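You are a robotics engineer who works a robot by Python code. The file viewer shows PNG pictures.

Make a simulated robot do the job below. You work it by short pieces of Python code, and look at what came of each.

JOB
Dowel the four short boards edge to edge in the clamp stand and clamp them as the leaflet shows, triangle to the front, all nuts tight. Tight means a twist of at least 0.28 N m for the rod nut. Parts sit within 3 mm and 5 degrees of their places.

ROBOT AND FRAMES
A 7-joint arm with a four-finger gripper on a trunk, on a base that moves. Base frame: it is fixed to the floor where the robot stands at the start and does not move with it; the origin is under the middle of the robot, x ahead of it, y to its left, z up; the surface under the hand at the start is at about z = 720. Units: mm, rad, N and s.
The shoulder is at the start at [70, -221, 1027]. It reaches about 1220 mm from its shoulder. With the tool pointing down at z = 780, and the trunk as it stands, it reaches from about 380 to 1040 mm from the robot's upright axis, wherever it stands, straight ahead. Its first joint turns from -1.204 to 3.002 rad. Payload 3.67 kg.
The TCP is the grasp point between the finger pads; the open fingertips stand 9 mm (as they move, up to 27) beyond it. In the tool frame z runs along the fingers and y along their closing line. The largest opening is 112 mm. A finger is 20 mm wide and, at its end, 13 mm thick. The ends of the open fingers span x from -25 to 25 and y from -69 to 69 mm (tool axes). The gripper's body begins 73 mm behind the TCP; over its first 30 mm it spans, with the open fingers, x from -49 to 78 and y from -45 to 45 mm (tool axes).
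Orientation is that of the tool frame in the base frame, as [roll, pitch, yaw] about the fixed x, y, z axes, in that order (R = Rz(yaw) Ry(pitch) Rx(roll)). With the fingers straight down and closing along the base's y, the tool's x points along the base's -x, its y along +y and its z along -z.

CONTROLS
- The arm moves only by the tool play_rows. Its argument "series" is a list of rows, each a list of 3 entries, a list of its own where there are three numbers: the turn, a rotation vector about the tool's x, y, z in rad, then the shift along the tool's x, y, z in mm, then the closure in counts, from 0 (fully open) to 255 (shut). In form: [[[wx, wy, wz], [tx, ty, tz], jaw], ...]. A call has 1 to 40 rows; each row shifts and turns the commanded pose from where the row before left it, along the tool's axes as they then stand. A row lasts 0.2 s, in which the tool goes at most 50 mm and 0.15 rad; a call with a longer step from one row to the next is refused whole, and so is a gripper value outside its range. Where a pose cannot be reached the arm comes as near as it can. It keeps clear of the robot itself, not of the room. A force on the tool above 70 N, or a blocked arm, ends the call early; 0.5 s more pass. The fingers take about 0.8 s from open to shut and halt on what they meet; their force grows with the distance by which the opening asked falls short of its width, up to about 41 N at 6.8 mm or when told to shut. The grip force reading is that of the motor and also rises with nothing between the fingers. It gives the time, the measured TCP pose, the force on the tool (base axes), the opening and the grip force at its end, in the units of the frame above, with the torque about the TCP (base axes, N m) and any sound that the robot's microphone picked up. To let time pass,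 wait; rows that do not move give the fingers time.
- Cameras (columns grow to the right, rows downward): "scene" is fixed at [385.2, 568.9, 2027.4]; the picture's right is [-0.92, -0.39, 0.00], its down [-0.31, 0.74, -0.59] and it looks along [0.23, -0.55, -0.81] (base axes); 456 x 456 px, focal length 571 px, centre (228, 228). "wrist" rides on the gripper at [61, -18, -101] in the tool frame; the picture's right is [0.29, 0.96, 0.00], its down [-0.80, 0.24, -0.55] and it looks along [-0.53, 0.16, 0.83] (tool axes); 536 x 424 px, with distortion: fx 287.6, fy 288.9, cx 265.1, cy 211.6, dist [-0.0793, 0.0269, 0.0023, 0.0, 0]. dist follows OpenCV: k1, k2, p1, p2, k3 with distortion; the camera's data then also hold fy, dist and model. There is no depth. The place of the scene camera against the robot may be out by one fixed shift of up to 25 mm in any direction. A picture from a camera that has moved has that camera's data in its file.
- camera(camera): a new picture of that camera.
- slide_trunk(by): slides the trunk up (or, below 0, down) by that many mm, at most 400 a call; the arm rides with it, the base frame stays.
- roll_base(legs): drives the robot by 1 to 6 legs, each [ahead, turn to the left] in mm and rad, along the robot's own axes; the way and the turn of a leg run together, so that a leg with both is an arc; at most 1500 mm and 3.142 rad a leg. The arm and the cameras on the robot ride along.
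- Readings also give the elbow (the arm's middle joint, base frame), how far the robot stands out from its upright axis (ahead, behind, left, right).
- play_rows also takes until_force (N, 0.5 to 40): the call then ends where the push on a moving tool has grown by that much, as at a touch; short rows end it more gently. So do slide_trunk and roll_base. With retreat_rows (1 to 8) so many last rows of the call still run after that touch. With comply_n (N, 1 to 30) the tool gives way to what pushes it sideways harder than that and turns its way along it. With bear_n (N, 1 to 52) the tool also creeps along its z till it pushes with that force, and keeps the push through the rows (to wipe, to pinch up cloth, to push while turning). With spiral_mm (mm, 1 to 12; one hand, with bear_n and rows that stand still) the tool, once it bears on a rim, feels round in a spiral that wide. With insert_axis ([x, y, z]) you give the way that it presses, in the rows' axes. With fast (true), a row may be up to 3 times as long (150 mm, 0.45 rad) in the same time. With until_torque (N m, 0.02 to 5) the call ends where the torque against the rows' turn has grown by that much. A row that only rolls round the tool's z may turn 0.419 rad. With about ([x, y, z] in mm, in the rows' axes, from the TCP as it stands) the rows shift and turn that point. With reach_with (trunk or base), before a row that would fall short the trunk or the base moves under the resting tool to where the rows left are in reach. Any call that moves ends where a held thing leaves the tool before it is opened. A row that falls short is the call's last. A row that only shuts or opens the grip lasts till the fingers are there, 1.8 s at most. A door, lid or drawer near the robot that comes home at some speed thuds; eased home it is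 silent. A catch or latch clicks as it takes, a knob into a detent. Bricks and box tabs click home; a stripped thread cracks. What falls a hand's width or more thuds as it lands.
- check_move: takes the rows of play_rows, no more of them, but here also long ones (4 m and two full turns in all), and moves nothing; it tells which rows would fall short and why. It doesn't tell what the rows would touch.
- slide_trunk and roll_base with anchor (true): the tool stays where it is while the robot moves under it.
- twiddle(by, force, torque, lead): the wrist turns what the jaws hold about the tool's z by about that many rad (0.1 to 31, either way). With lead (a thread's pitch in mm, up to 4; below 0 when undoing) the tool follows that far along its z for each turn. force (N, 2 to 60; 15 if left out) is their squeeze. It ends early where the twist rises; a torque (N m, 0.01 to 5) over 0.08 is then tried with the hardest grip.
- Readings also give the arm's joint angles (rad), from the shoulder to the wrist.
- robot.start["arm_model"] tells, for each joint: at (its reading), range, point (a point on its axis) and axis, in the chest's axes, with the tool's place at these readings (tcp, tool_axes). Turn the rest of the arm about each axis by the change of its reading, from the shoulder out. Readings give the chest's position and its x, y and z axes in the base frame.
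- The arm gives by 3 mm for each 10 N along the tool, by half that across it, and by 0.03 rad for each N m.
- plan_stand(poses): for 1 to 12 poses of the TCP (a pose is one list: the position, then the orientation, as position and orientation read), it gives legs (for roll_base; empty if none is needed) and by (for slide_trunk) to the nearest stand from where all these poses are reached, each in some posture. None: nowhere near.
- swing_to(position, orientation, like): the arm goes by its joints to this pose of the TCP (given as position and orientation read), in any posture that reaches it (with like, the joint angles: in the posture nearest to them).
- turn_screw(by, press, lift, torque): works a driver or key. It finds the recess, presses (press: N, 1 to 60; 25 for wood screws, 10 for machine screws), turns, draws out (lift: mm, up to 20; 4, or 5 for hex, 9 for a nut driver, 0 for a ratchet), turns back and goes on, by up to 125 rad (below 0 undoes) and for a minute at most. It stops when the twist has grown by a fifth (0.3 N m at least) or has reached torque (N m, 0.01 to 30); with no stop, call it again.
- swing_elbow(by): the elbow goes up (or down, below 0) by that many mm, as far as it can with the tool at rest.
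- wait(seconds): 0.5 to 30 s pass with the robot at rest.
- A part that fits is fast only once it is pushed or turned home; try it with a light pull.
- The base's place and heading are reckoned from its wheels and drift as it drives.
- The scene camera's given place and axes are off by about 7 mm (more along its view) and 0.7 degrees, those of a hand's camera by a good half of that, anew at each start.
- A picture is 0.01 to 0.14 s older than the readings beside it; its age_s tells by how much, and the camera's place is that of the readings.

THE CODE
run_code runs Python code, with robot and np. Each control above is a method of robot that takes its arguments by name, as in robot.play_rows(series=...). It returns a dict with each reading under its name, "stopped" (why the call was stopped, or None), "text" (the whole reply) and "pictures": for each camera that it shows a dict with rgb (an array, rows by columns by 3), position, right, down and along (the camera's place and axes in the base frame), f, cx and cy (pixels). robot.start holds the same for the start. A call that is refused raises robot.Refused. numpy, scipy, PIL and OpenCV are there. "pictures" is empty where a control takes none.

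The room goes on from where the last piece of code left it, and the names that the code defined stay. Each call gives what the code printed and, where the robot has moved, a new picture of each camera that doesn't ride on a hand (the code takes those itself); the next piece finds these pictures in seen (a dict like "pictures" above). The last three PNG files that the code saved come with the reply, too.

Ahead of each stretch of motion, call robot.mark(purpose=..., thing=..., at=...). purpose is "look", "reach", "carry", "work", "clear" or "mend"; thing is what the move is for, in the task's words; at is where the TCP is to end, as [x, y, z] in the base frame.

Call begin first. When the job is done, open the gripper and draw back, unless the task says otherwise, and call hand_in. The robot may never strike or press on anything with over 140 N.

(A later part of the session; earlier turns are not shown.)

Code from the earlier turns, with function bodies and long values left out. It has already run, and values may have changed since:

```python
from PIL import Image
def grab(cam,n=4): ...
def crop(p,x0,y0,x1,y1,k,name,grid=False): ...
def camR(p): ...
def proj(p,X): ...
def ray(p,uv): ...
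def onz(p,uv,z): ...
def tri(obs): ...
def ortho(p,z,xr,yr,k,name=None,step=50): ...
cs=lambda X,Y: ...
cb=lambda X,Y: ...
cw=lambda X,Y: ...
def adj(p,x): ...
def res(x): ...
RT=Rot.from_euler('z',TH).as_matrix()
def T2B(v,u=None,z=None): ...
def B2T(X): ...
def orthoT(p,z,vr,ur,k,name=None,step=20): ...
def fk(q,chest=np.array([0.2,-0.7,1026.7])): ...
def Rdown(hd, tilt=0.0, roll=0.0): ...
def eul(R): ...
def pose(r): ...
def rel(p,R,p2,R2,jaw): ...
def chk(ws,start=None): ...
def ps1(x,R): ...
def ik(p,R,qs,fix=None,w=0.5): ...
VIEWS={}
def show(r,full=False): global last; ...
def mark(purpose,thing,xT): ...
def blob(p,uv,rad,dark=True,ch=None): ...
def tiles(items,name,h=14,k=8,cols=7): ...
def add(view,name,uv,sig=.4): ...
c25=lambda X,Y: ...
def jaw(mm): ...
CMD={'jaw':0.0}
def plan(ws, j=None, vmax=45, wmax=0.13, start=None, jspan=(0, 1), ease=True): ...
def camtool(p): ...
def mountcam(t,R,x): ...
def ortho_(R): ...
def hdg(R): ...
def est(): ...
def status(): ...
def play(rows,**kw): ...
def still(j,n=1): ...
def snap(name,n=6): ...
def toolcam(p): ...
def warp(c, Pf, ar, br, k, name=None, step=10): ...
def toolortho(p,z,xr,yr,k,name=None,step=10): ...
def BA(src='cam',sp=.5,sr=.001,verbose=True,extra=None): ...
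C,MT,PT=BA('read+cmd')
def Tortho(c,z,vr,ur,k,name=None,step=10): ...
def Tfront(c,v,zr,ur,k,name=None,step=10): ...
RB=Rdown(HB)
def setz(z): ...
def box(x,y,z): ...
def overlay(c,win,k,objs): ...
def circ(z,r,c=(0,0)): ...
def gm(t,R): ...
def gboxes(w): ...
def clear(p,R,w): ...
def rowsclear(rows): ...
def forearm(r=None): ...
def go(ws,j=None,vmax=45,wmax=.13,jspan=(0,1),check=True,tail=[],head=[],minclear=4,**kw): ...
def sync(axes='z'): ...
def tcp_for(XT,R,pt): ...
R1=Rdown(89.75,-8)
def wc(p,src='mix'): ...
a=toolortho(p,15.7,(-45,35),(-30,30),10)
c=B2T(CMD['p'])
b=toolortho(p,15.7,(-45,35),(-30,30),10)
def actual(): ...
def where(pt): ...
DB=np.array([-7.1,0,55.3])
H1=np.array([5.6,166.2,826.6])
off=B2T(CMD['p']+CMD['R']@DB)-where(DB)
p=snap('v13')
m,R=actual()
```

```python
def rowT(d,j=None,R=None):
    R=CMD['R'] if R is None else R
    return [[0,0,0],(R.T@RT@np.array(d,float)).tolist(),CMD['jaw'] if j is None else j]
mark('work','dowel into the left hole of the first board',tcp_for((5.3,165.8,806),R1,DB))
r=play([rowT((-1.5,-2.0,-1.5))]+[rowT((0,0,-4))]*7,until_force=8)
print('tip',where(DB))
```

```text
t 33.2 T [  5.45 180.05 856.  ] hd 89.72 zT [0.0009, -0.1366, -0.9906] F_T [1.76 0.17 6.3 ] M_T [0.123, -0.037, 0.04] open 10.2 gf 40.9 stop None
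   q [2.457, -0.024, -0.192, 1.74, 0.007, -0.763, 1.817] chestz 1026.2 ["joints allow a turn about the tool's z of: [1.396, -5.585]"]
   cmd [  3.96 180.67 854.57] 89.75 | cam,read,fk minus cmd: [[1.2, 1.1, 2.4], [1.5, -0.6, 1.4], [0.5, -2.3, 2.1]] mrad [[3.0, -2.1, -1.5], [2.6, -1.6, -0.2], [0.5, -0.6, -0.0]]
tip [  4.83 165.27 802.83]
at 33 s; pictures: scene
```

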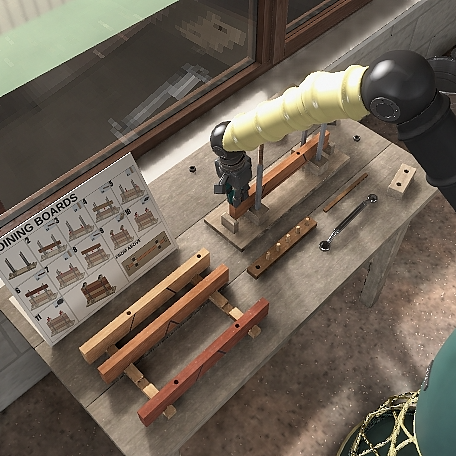

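```python
pa=snap('v14')
mark('clear','dowel',B2T(CMD['p'])+[0,15,35])
play([rowT((0,0,2.5),jaw(26))]+still(jaw(26)))
p=snap('v15'); m,R=actual(); print(B2T(m))
a=toolortho(pa,15.7,(-45,35),(-30,30),10); b=toolortho(p,15.7,(-45,35),(-30,30),10); Image.fromarray(np.hstack([a,b])).save('a.png')
c=dict(mountcam(m,R,MT),rgb=p['rgb']); Tfront(c,5.3,(800,860),(130,210),12,'b.png',5)
a=Tortho(wc(VIEWS['v2']),786.7,(-180,-156),(448,472),20,None,2); b=Tortho(wc(VIEWS['v11']),737.3,(-152,-128),(238,262),20,None,2); Image.fromarray(np.hstack([a,b])).save('c.png')
print(B2T(wc(VIEWS['v2'])['position']),B2T(wc(VIEWS['v11'])['position']))
```

```text
t 34.0 T [  4.82 180.01 857.1 ] hd 89.72 zT [-0.0001, -0.1356, -0.9908] F_T [-0.28 -0.11  0.  ] M_T [0.048, -0.013, 0.02] open 25.6 gf 0.1 stop None
   q [2.459, -0.024, -0.19, 1.74, 0.009, -0.763, 1.817] chestz 1026.0 ["joints allow a turn about the tool's z of: [1.396, -5.585]"]
   cmd [  3.96 180.67 857.07] 89.75 | cam,read,fk minus cmd: [[0.7, 1.5, -0.4], [0.9, -0.7, 0.0], [0.9, -0.7, 0.6]] mrad [[4.6, -0.5, -1.3], [3.6, -0.6, -0.4], [3.8, -1.8, 0.0]]
[  4.54 180.5  857.25]
[-154.8   409.52 1003.37] [-86.93 297.74 972.86]
at 34 s; pictures: scene, a.png, b.png, c.png
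```

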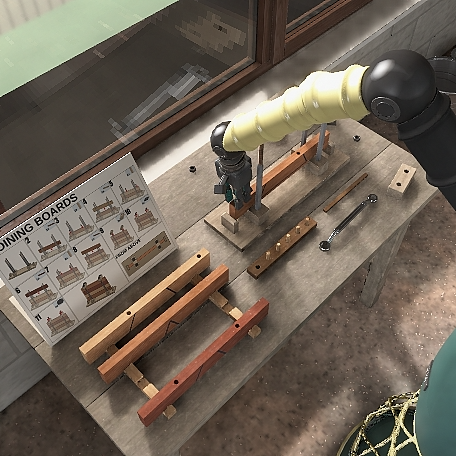

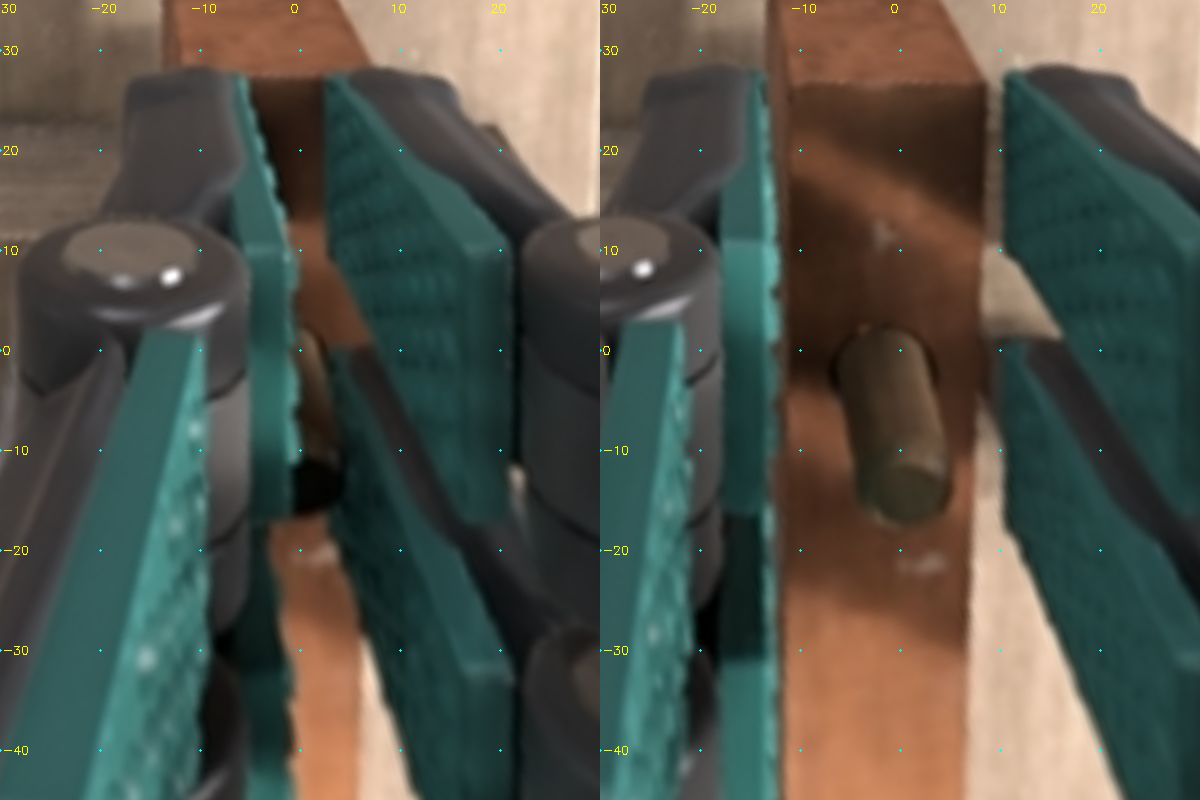

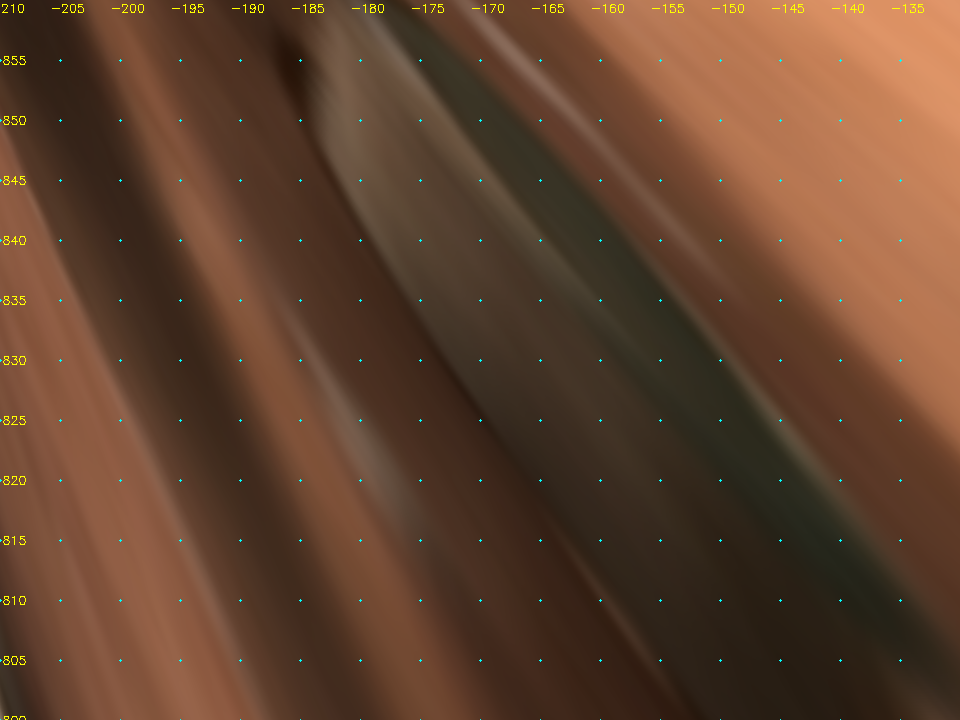

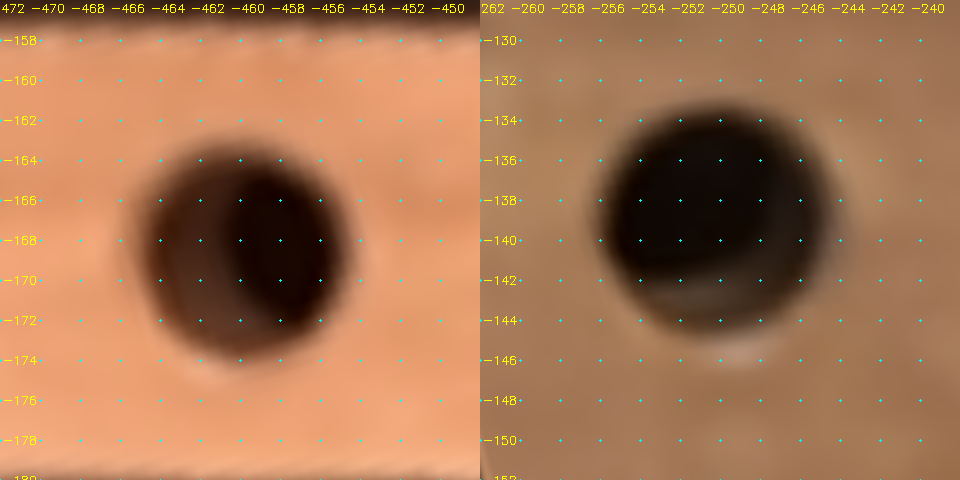

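```python
R2=Rdown(89.75); D2=np.array([-139.6,210.3,760.3]); c=B2T(CMD['p'])
mark('reach','dowel',tcp_for(D2,R2,(-14,0,14)))
go([(c+[0,8,26],R1),((-70,220,880),Rdown(89.75,-4)),(tcp_for(D2+[0,0,45],R2,(-14,0,14)),R2),(tcp_for(D2+[0,0,20],R2,(-14,0,14)),R2)],j=jaw(30),vmax=40)
def acam(p=None):
    p=p or grab('wrist',5); m,R=actual(); return dict(mountcam(m,R,MT),rgb=p['rgb'])
c=acam(); print(where((0,0,0)))
a=Tortho(c,760.3,(-160,-120),(110,240),10,'a.png',5)
```

```text
rows 7 rod clearance (9.8, 'box', 0)
t 35.9 T [-137.65  223.51  794.9 ] hd 89.78 zT [0.0046, -0.002, -1.0] F_T [1.13 0.13 0.1 ] M_T [0.037, 0.015, 0.0] open 29.3 gf 0.1 stop None
   q [2.534, -0.017, -0.052, 2.089, 0.094, -0.445, 1.84] chestz 1026.3 ["joints allow a turn about the tool's z of: [1.222, -5.934]"]
   cmd [-139.54  224.3   794.3 ] 89.75 | cam,read,fk minus cmd: [[3.3, 1.7, -0.7], [1.9, -0.8, 0.6], [1.1, -0.9, -0.1]] mrad [[-1.3, -2.9, -0.1], [-2.0, -4.6, 0.5], [-2.3, -3.9, 1.3]]
   forearm clearance 99.6
[-137.71  224.1   794.44]
at 36 s; pictures: scene, a.png
```

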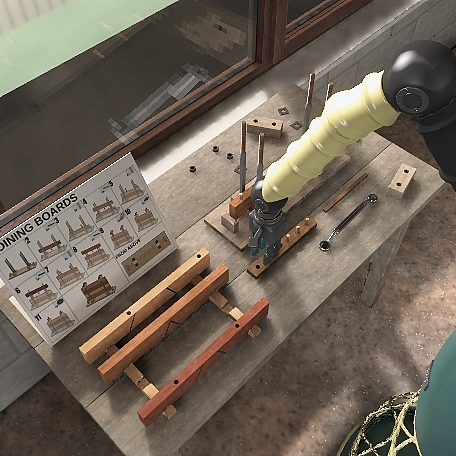

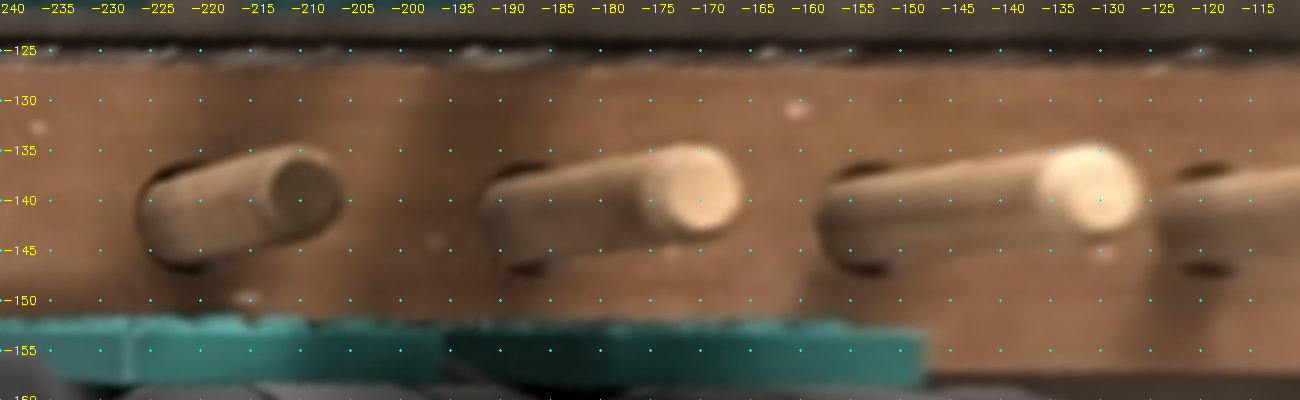

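```python
play([rowT((-1.4,-.3,-11),jaw(26)),rowT((0,0,-9),jaw(22))])
p=snap('v16'); a=toolortho(p,14.2,(-40,30),(-20,20),10); print(where((0,0,0)))
play(still(255))
c=B2T(CMD['p']); DB=np.array([-14.6,0,49.2]); H2=np.array([4.4,-69.1,826.6])
mark('carry','dowel to the right hole of the first board',tcp_for(H2-[0,0,18],R2,DB))
go([(c+[0,0,35],R2),((-125,40,875),R2),((-40,-35,895),R2),(tcp_for(H2+[-1,0,14],R2,DB),R2),(tcp_for(H2+[-1,0,5],R2,DB),R2)],vmax=45)
print('tip',where(DB)); cc=acam(); p=snap('v17'); b=toolortho(p,14.2,(-40,30),(-20,20),10); Image.fromarray(np.hstack([a,b])).save('b.png')
Tortho(cc,826.6,(-20,30),(-120,20),10,'a.png',5);
```

```text
t 36.9 T [-140.42  222.61  774.4 ] hd 89.78 zT [0.0046, -0.002, -1.0] F_T [ 0.32 -0.52  0.4 ] M_T [0.024, 0.021, -0.02] open 22.1 gf 0.1 stop None
   q [2.501, -0.014, -0.051, 2.094, 0.101, -0.407, 1.834] chestz 1026.3 ["joints allow a turn about the tool's z of: [1.396, -5.934]"]
   cmd [-140.94  224.    774.3 ] 89.75 | cam,read,fk minus cmd: [[0.7, 1.4, 0.0], [0.5, -1.4, 0.1], [-0.0, -1.8, 0.1]] mrad [[-1.4, -2.1, -1.7], [-2.0, -4.6, 0.5], [-1.0, -3.4, -0.1]]
[-140.78  223.17  774.49]
t 37.5 T [-140.96  223.15  774.  ] hd 89.78 zT [0.0046, -0.002, -1.0] F_T [0.13 0.48 0.7 ] M_T [0.006, 0.013, -0.03] open 9.9 gf 40.6 stop None
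   q [2.503, -0.014, -0.051, 2.094, 0.101, -0.408, 1.834] chestz 1026.3 ['mean force: [-0.23, -0.08, 0.12]', "joints allow a turn about the tool's z of: [1.396, -5.934]"]
   cmd [-140.94  224.    774.3 ] 89.75 | cam,read,fk minus cmd: [[1.0, 0.3, 0.7], [-0.0, -0.9, -0.3], [0.4, -1.5, 1.2]] mrad [[-2.4, -2.5, -0.8], [-2.0, -4.6, 0.5], [-0.5, -4.3, -0.1]]
rows 10 rod clearance (19.2, 'box', 9)
t 39.9 T [  4.39 -54.64 881.2 ] hd 89.78 zT [0.0046, -0.002, -1.0] F_T [ 0.98 -0.03  0.1 ] M_T [-0.009, -0.004, 0.01] open 9.9 gf 40.6 stop None
   q [2.618, 0.34, -0.384, 1.787, -0.122, -0.745, 1.546] chestz 1025.3 ["joints allow a turn about the tool's z of: [2.443, -5.236]"]
   cmd [  3.46 -54.5  880.8 ] 89.75 | cam,read,fk minus cmd: [[1.8, 1.3, -0.4], [0.9, -0.1, 0.4], [0.7, -1.7, -0.5]] mrad [[-2.2, -4.8, -1.0], [-2.0, -4.6, 0.5], [-2.6, -2.2, 1.4]]
   forearm clearance 44.3
tip [  4.48 -69.52 831.65]
at 40 s; pictures: scene, b.png, a.png
```

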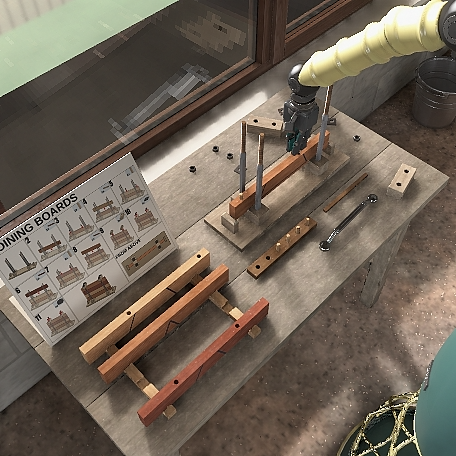

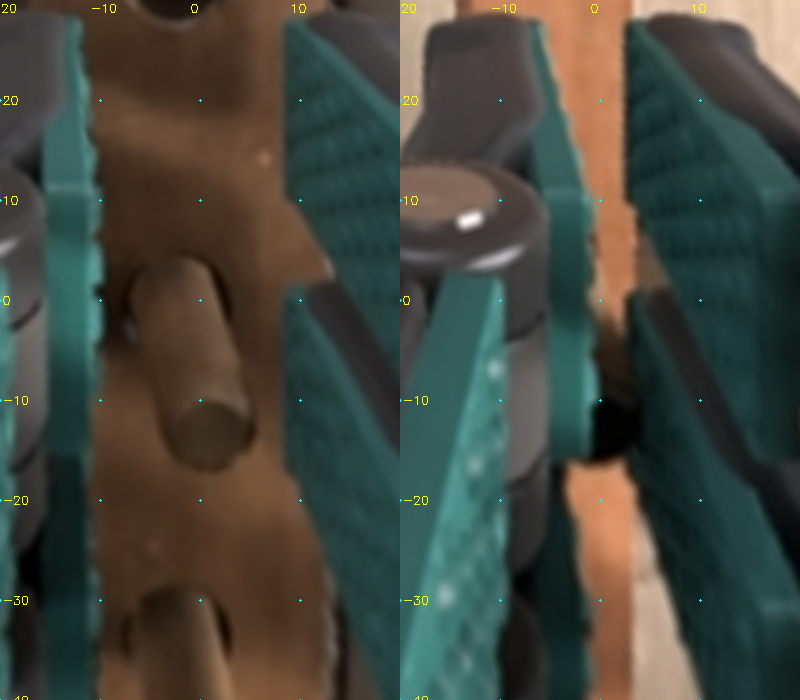

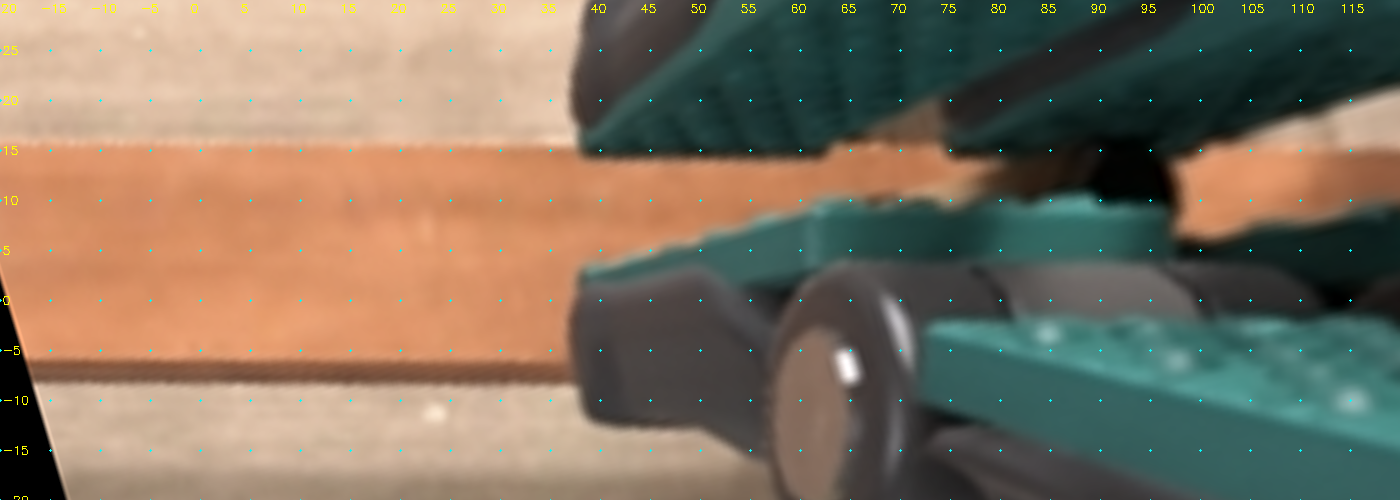

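```python
DB=np.array([-12.4,0,49.2]); t=where(DB); print(t)
mark('work','dowel into the right hole of the first board',tcp_for(H2-[0,0,18],R2,DB))
r=play([rowT((H2[0]-t[0],H2[1]-t[1],-1.5))]+[rowT((0,0,-4))]*7,until_force=10)
print('tip',where(DB))
```

```text
[  4.49 -67.32 831.64]
t 42.2 T [  4.64 -57.12 859.2 ] hd 89.78 zT [0.0046, -0.0, -1.0] F_T [-1.06 -0.86  1.7 ] M_T [-0.065, -0.026, 0.01] open 9.9 gf 40.5 stop stopped in row 8: the force on the tool changed by as much as was asked; the commanded pose now lies on the row's line, as far along as the tool got
   q [2.588, 0.349, -0.382, 1.791, -0.115, -0.709, 1.539] chestz 1025.1 ["joints allow a turn about the tool's z of: [2.443, -5.236]", "stopped in row 8: the force on the tool changed by as much as was asked; the commanded pose now lies on the row's line, as far along as the tool got"]
   cmd [  3.37 -56.28 851.3 ] 89.75 | cam,read,fk minus cmd: [[2.4, 0.1, 7.6], [1.3, -0.8, 7.9], [1.6, -1.4, 7.1]] mrad [[-2.8, -4.7, 0.2], [-0.0, -4.6, 0.5], [-1.6, -4.0, 0.6]]
tip [  5.   -69.62 809.8 ]
at 42 s; pictures: scene
```

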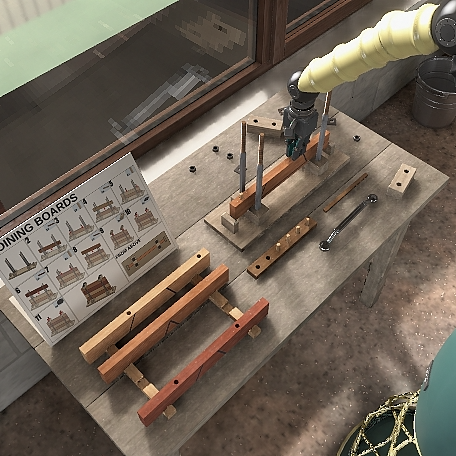

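```python
sync()
r=play(still(255,5),bear_n=25); print('tip',where(DB))
p=snap('v18'); b=toolortho(p,14.2,(-40,30),(-20,20),10); a=toolortho(VIEWS['v17'],14.2,(-40,30),(-20,20),10); Image.fromarray(np.hstack([a,b])).save('b.png')
```

```text
synced [  3.37 -56.28 859.02]
t 43.4 T [  4.65 -56.9  859.9 ] hd 89.9 zT [0.0136, -0.01, -0.9999] F_T [ 1.79 -1.76 24.  ] M_T [-0.39, -0.05, 0.02] open 9.9 gf 40.7 stop None
   q [2.581, 0.339, -0.384, 1.794, -0.115, -0.696, 1.541] chestz 1026.4 ['mean force: [-0.22, -0.84, 18.69]', "joints allow a turn about the tool's z of: [2.443, -5.236]"]
   cmd [  3.37 -56.28 859.02] 89.75 | cam,read,fk minus cmd: [[0.9, 2.8, -1.0], [1.3, -0.6, 0.9], [0.7, 0.9, -1.7]] mrad [[-12.9, -10.9, -0.0], [-10.0, -13.6, 2.6], [-13.3, -10.4, 2.6]]
tip [  4.65 -68.55 809.63]
at 43 s; pictures: scene, b.png
```

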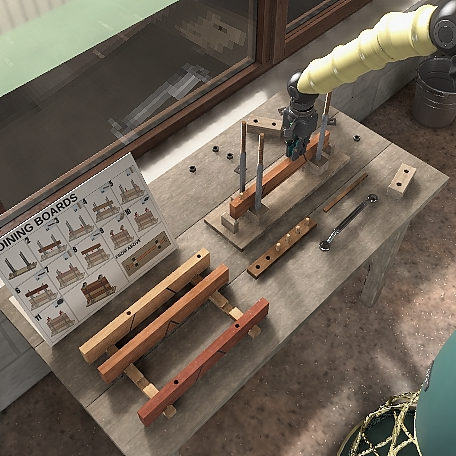

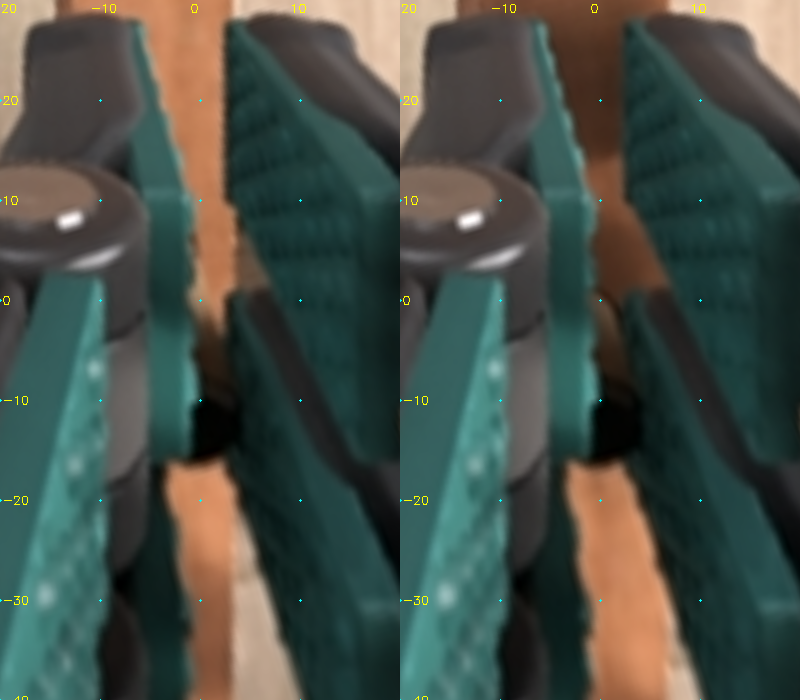

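```python
mark('clear','dowel',[4,-52,900])
play([rowT((0,0,7))]+[[[0,0,0],[0,0,0],jaw(26)]])
sync('xyz'); c=B2T(CMD['p'])
mark('reach','second board (light)',[-28.5,530,782])
go([(c+[0,3,38],R2),((-120,-20,905),Rdown(110)),((-150,170,915),Rdown(195)),((-70,400,905),Rdown(255)),((-28.8,490,875),RB)],j=jaw(50),wmax=.145)
cc=acam(); print(where((0,0,0))); Tortho(cc,786.7,(-60,0),(400,620),7,'a.png',10)
VIEWS['s19']=grab('scene',8); crop(VIEWS['s19'],200,110,350,250,8,'b.png',10)
```

```text
t 44.4 T [  5.08 -57.16 854.1 ] hd 89.72 zT [-0.0006, 0.001, -1.0] F_T [-0.07 -0.35  0.5 ] M_T [0.035, -0.007, -0.05] open 25.5 gf 0.0 stop None
   q [2.58, 0.349, -0.382, 1.789, -0.11, -0.709, 1.534] chestz 1026.4 ["joints allow a turn about the tool's z of: [2.443, -5.236]"]
   cmd [  3.37 -56.28 866.02] 89.75 | cam,read,fk minus cmd: [[1.5, 0.4, -13.5], [1.7, -0.9, -11.9], [2.2, -0.5, -10.4]] mrad [[-0.1, 1.0, -1.3], [1.0, 0.6, -0.5], [-1.5, 1.4, 1.7]]
   synced [  4.69 -56.84 854.12]
rows 25 rod clearance (17.8, 'box', 0)
t 50.1 T [-29.26 489.91 874.1 ] hd 269.87 zT [-0.0016, -0.004, -1.0] F_T [1.   0.19 1.  ] M_T [-0.009, -0.004, 0.0] open 49.5 gf 0.0 stop None
   q [2.197, 0.216, 0.688, 1.466, -0.775, -1.07, -0.438] chestz 1026.7 ["joints allow a turn about the tool's z of: [3.316, -2.793]"]
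   cmd [-28.8 490.  875. ] 269.75 | cam,read,fk minus cmd: [[2.3, 1.2, -0.6], [-0.5, -0.1, -0.9], [-1.4, -0.1, -1.1]] mrad [[-4.2, 0.4, 1.8], [-4.0, 1.6, 2.1], [-4.3, 0.1, 2.7]]
   forearm clearance 187.6
[-28.97 490.17 874.26]
at 50 s; pictures: scene, a.png, b.png
```

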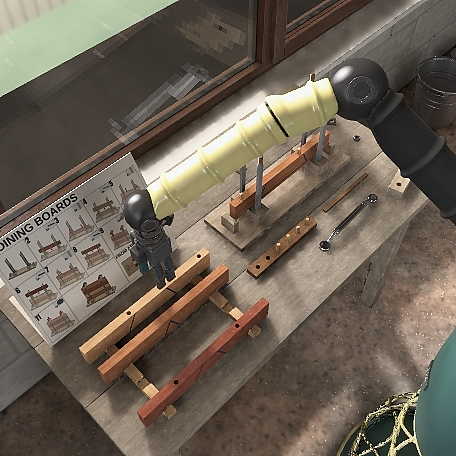

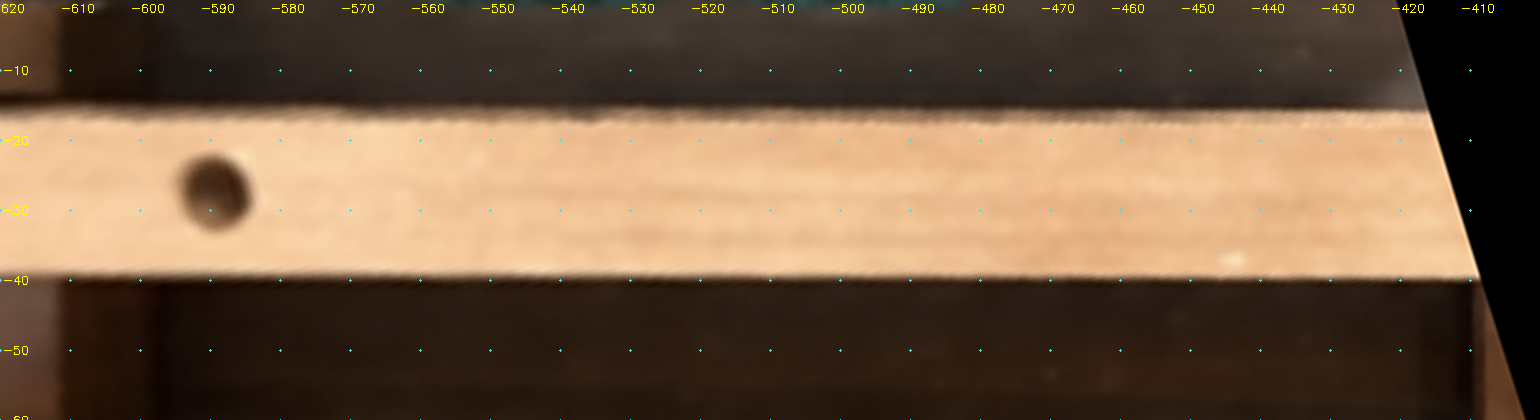

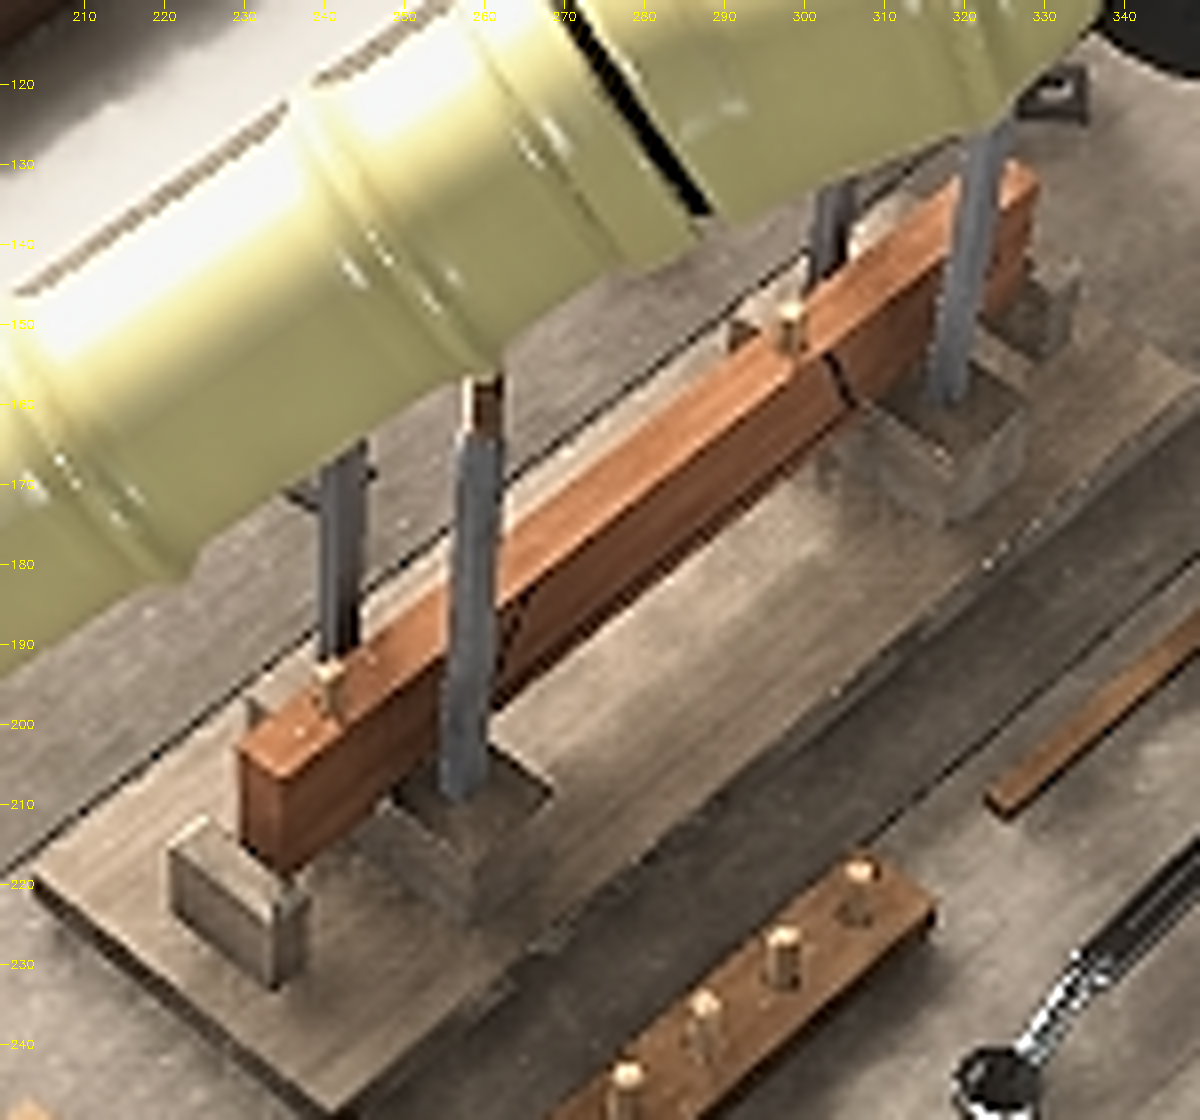

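```python
go([((-28.0,530,825),RB),((-28.0,530,782.3),RB)],j=jaw(40),vmax=35)
print(where((0,0,0))); p=snap('v20'); toolortho(p,-5,(-80,85),(-40,40),7,'a.png');
```

```text
rows 5 rod clearance (267.1, 'cam', 0)
t 51.6 T [-28.48 529.38 782.3 ] hd 269.81 zT [-0.0006, 0.0, -1.0] F_T [ 0.34 -0.3   0.2 ] M_T [0.013, -0.006, -0.01] open 39.7 gf 0.0 stop None
   q [2.072, 0.136, 0.667, 1.396, -0.798, -0.981, -0.41] chestz 1026.5 ["joints allow a turn about the tool's z of: [3.491, -2.793]"]
   cmd [-28.  530.  782.3] 269.75 | cam,read,fk minus cmd: [[0.5, -0.3, -0.2], [-0.5, -0.6, 0.0], [-0.9, -1.2, 0.9]] mrad [[-0.2, -0.1, 0.8], [0.0, 0.6, 1.1], [-1.0, -1.9, 1.2]]
   forearm clearance 168.7
[-28.56 529.15 782.64]
at 52 s; pictures: scene, a.png
```

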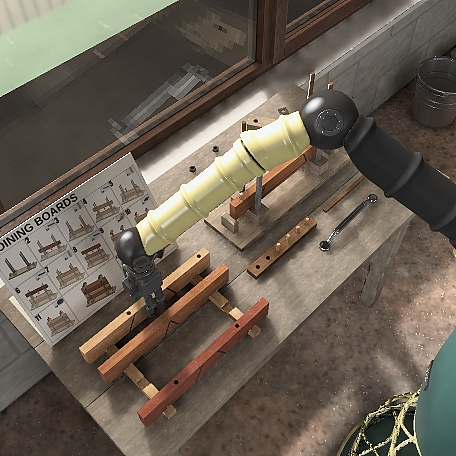

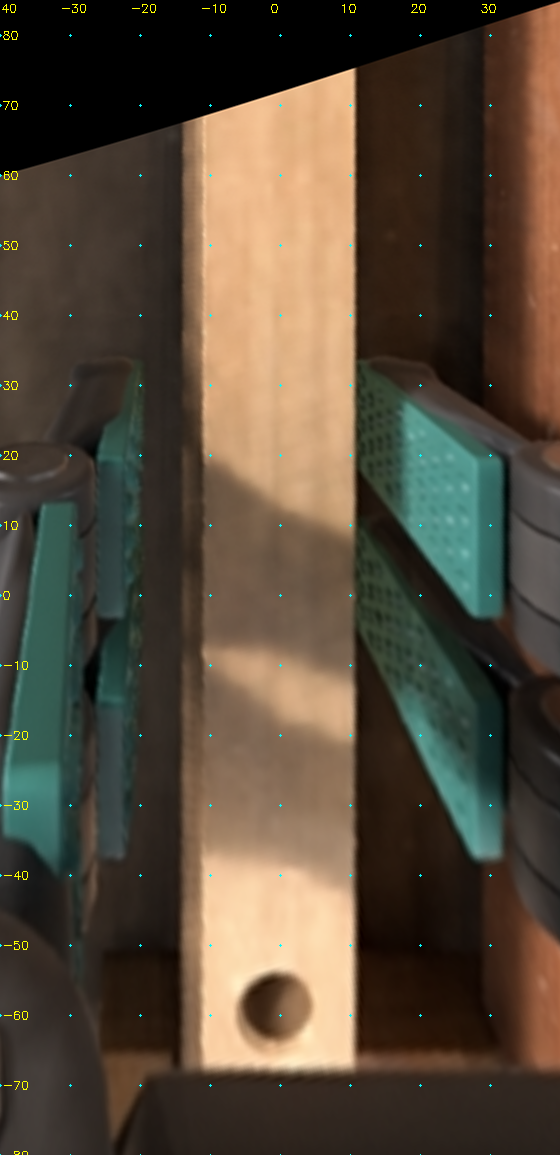

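```python
play(still(255)); p=snap('g2'); a=toolortho(p,-4.3,(-80,85),(-30,30),7)
mark('carry','second board onto the dowels',[4.8,.3,882])
RB2=Rdown(269.8); c=B2T(CMD['p'])
go([(c+[0,0,70],RB),((-15,400,1125),RB2),((0,340,1142),RB2),((4.6,.3,1142),RB2)],vmax=48)
print(where((0,0,0)))
go([((4.6,.3,906),RB2)],vmax=45)
print('holes',where((-165.5,0,55.5)),where((69.5,0,55.5)))
p=snap('v21'); b=toolortho(p,-4.3,(-80,85),(-30,30),7); Image.fromarray(np.hstack([a,b])).save('a.png')
VIEWS['s21']=grab('scene',8); crop(VIEWS['s21'],200,100,350,240,8,'b.png',10)
cc=acam(); Tortho(cc,734.5,(-160,200),(-80,100),4,'c.png',10);
```

```text
t 52.1 T [-29.49 529.73 783.3 ] hd 269.81 zT [-0.0006, 0.0, -1.0] F_T [-0.35  0.61  1.6 ] M_T [0.072, 0.062, -0.01] open 21.9 gf 40.8 stop None
   q [2.072, 0.134, 0.668, 1.396, -0.796, -0.983, -0.41] chestz 1026.5 ['mean force: [0.23, 0.12, 0.19]', "joints allow a turn about the tool's z of: [3.491, -2.793]"]
   cmd [-28.  530.  782.3] 269.75 | cam,read,fk minus cmd: [[0.3, 0.9, 0.7], [-1.5, -0.3, 1.0], [-2.5, 0.1, 1.0]] mrad [[0.7, 0.9, 1.1], [0.0, 0.6, 1.1], [-2.2, 0.3, 2.3]]
rows 18 rod clearance (51.6, 'tip', 14)
t 57.1 T [   4.68   -0.37 1143.2 ] hd 269.81 zT [-0.0006, 0.0, -1.0] F_T [ 0.07 -0.19 -1.2 ] M_T [-0.052, -0.032, -0.01] open 21.9 gf 40.4 stop None
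   q [2.78, 0.901, 0.494, 1.581, -0.951, -1.602, -0.878] chestz 1025.9 ["joints allow a turn about the tool's z of: [5.061, -2.269]"]
   cmd [   4.6    0.3 1142. ] 269.8 | cam,read,fk minus cmd: [[1.3, 1.5, 1.5], [0.1, -0.7, 1.2], [-0.4, 0.4, 1.6]] mrad [[-0.8, 1.6, -0.1], [0.0, 0.6, 0.3], [-1.3, 0.3, 1.8]]
   forearm clearance 257.6
[   4.64    0.46 1143.54]
rows 7 rod clearance (35.9, 'cam', 4)
t 59.0 T [  4.58   1.74 907.9 ] hd 269.81 zT [-0.0006, 0.0, -1.0] F_T [-0.37 -0.69 -3.  ] M_T [-0.015, -0.017, -0.02] open 21.9 gf 40.8 stop None
   q [2.602, 1.011, 0.386, 1.791, -1.138, -1.271, -0.775] chestz 1027.4 ["joints allow a turn about the tool's z of: [5.411, -2.269]"]
   cmd [  4.6   0.3 906. ] 269.8 | cam,read,fk minus cmd: [[0.8, 2.2, -0.6], [-0.0, 1.4, 1.9], [-1.3, 1.2, 1.7]] mrad [[-1.0, -1.6, 0.4], [0.0, 0.6, 0.3], [-1.5, 1.2, 1.0]]
   forearm clearance 74.1
holes [  4.68 167.21 851.58] [  4.   -67.79 851.78]
at 59 s; pictures: scene, a.png, b.png, c.png
```

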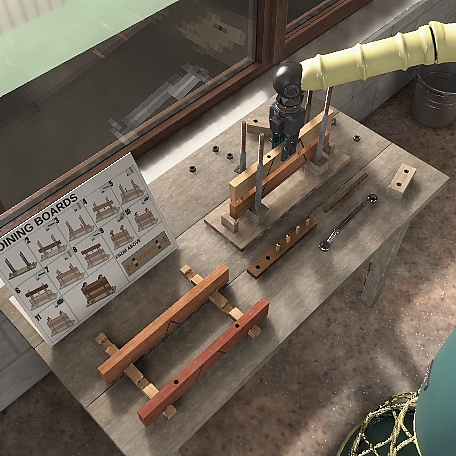

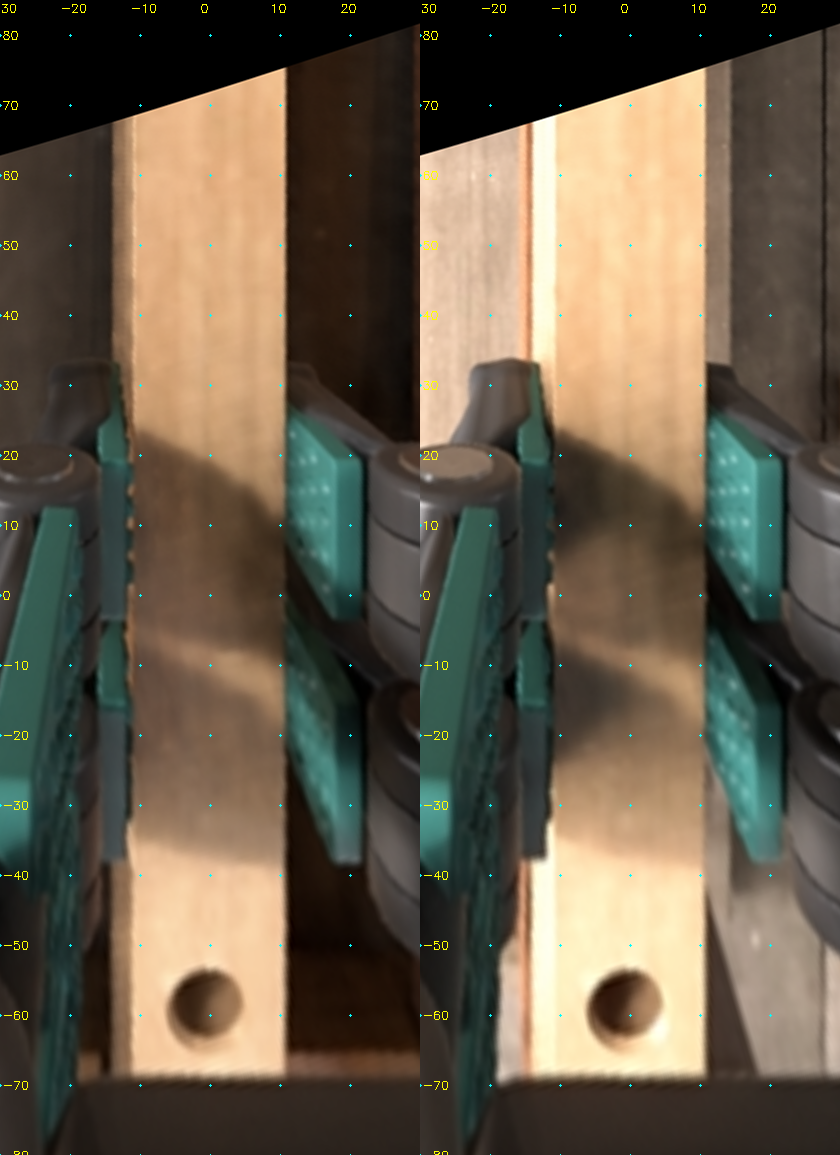

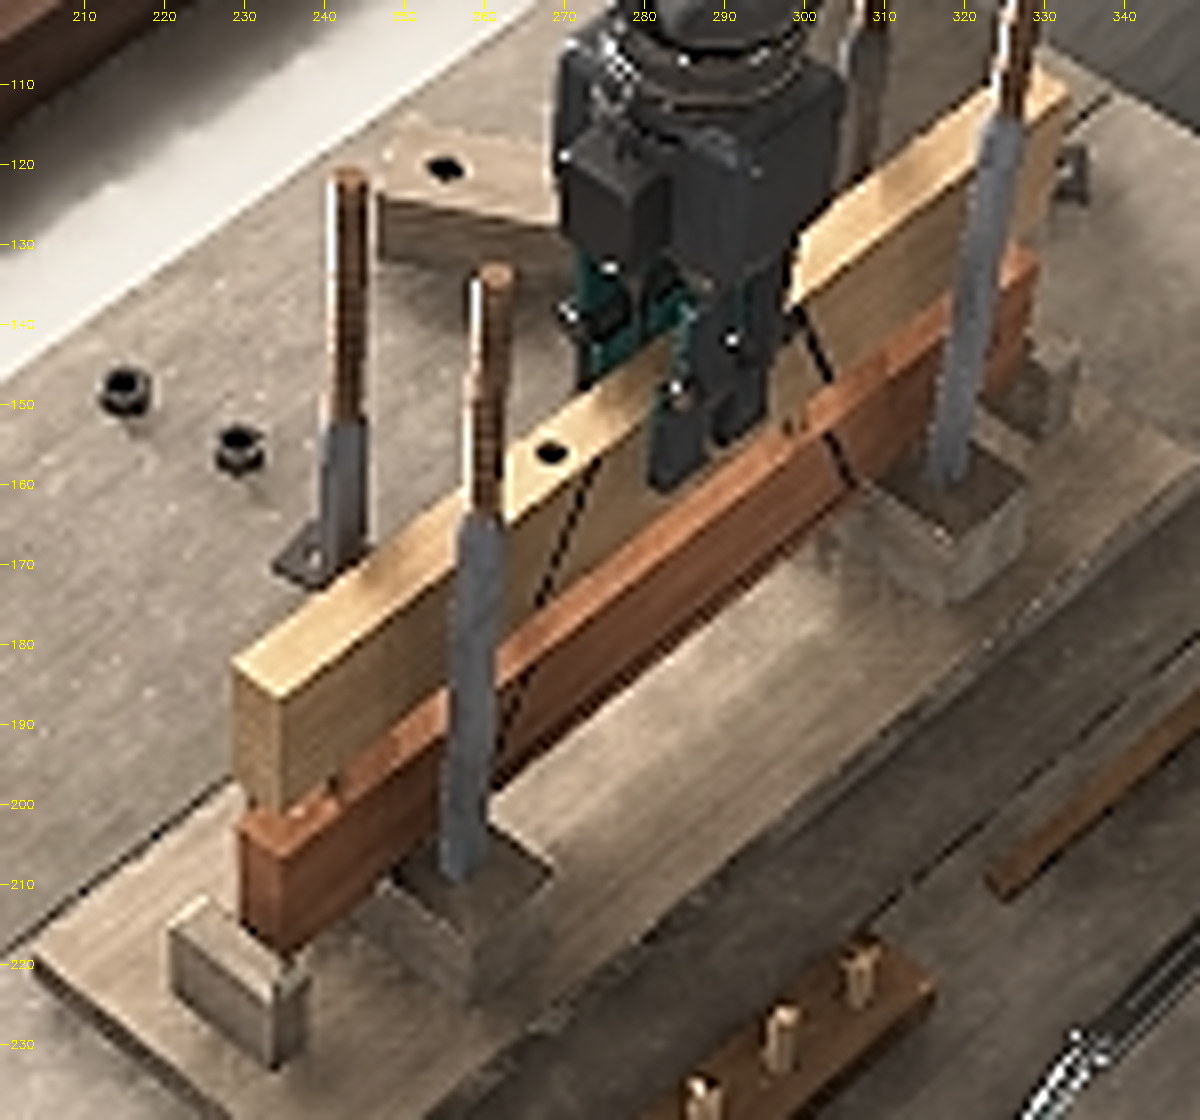

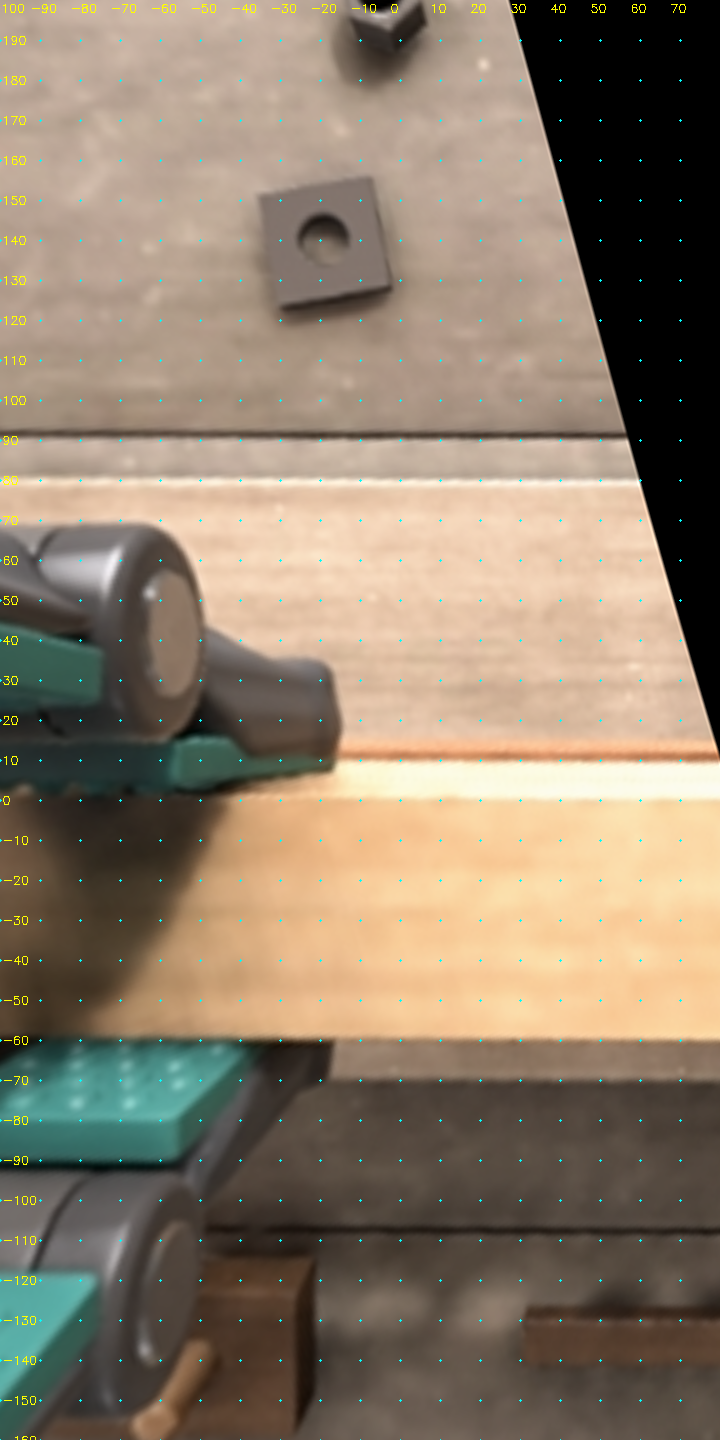

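```python
mark('work','second board down onto the dowels',[5,.8,882])
r=play([rowT((.6,-.2,-3))]+[rowT((0,0,-4))]*8,until_force=10)
print('holes',where((-164.3,0,55.5)),where((70.7,0,55.5)))
```

```text
t 61.2 T [  5.24  -0.15 882.8 ] hd 269.81 zT [-0.0006, 0.0, -1.0] F_T [ 0.   -0.54 -2.2 ] M_T [0.117, 0.004, 0.05] open 21.9 gf 41.0 stop stopped in row 9: the force on the tool changed by as much as was asked; the commanded pose now lies on the row's line, as far along as the tool got
   q [2.573, 1.016, 0.38, 1.796, -1.157, -1.237, -0.77] chestz 1025.6 ["joints allow a turn about the tool's z of: [5.411, -2.269]", "stopped in row 9: the force on the tool changed by as much as was asked; the commanded pose now lies on the row's line, as far along as the tool got"]
   cmd [  5.2   0.1 871. ] 269.8 | cam,read,fk minus cmd: [[1.5, 1.5, 10.9], [0.0, -0.2, 11.8], [0.5, 0.7, 12.2]] mrad [[-0.3, 2.4, -1.1], [0.0, 0.6, 0.3], [-0.7, -0.5, 1.0]]
holes [  6.11 164.78 827.23] [  5.3  -70.22 827.31]
at 61 s; pictures: scene
```

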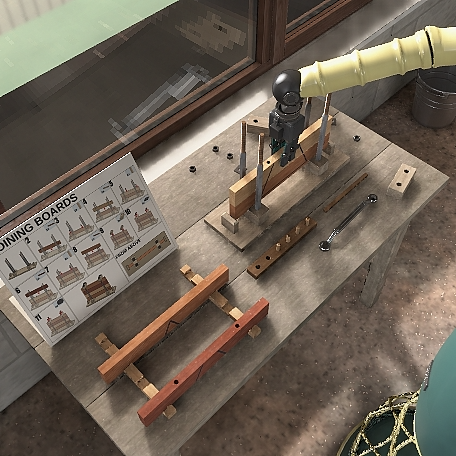

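```python
sync()
r=play(still(255,4),bear_n=25); print('holes',where((-164.3,0,55.5)),where((70.7,0,55.5)))
VIEWS['s22']=grab('scene',8); crop(VIEWS['s22'],200,100,350,240,8,'b.png',10)
HL=[where((-58.7,0,-4.3)),where((173.2,0,-4.3))]; print(HL)
```

```text
synced [  5.2    0.1  882.76]
t 62.3 T [  5.07  -0.   882.8 ] hd 269.81 zT [0.0016, -0.0, -1.0] F_T [ 0.11 -4.81 22.4 ] M_T [0.024, 0.182, -0.01] open 21.9 gf 40.9 stop None
   q [2.569, 1.012, 0.379, 1.792, -1.155, -1.234, -0.773] chestz 1026.4 ['mean force: [-0.37, -2.9, 14.99]', "joints allow a turn about the tool's z of: [5.411, -2.269]"]
   cmd [  5.2    0.1  882.76] 269.8 | cam,read,fk minus cmd: [[1.3, 1.5, -0.9], [-0.1, -0.1, 0.0], [-0.3, 0.4, 0.1]] mrad [[-0.3, 0.6, -0.8], [-0.0, -1.6, 0.3], [-2.1, -0.1, 1.6]]
holes [  5.77 164.75 827.03] [  5.03 -70.25 827.22]
[array([  5.41,  59.2 , 886.92]), array([   4.68, -172.7 ,  887.1 ])]
at 62 s; pictures: scene, b.png
```

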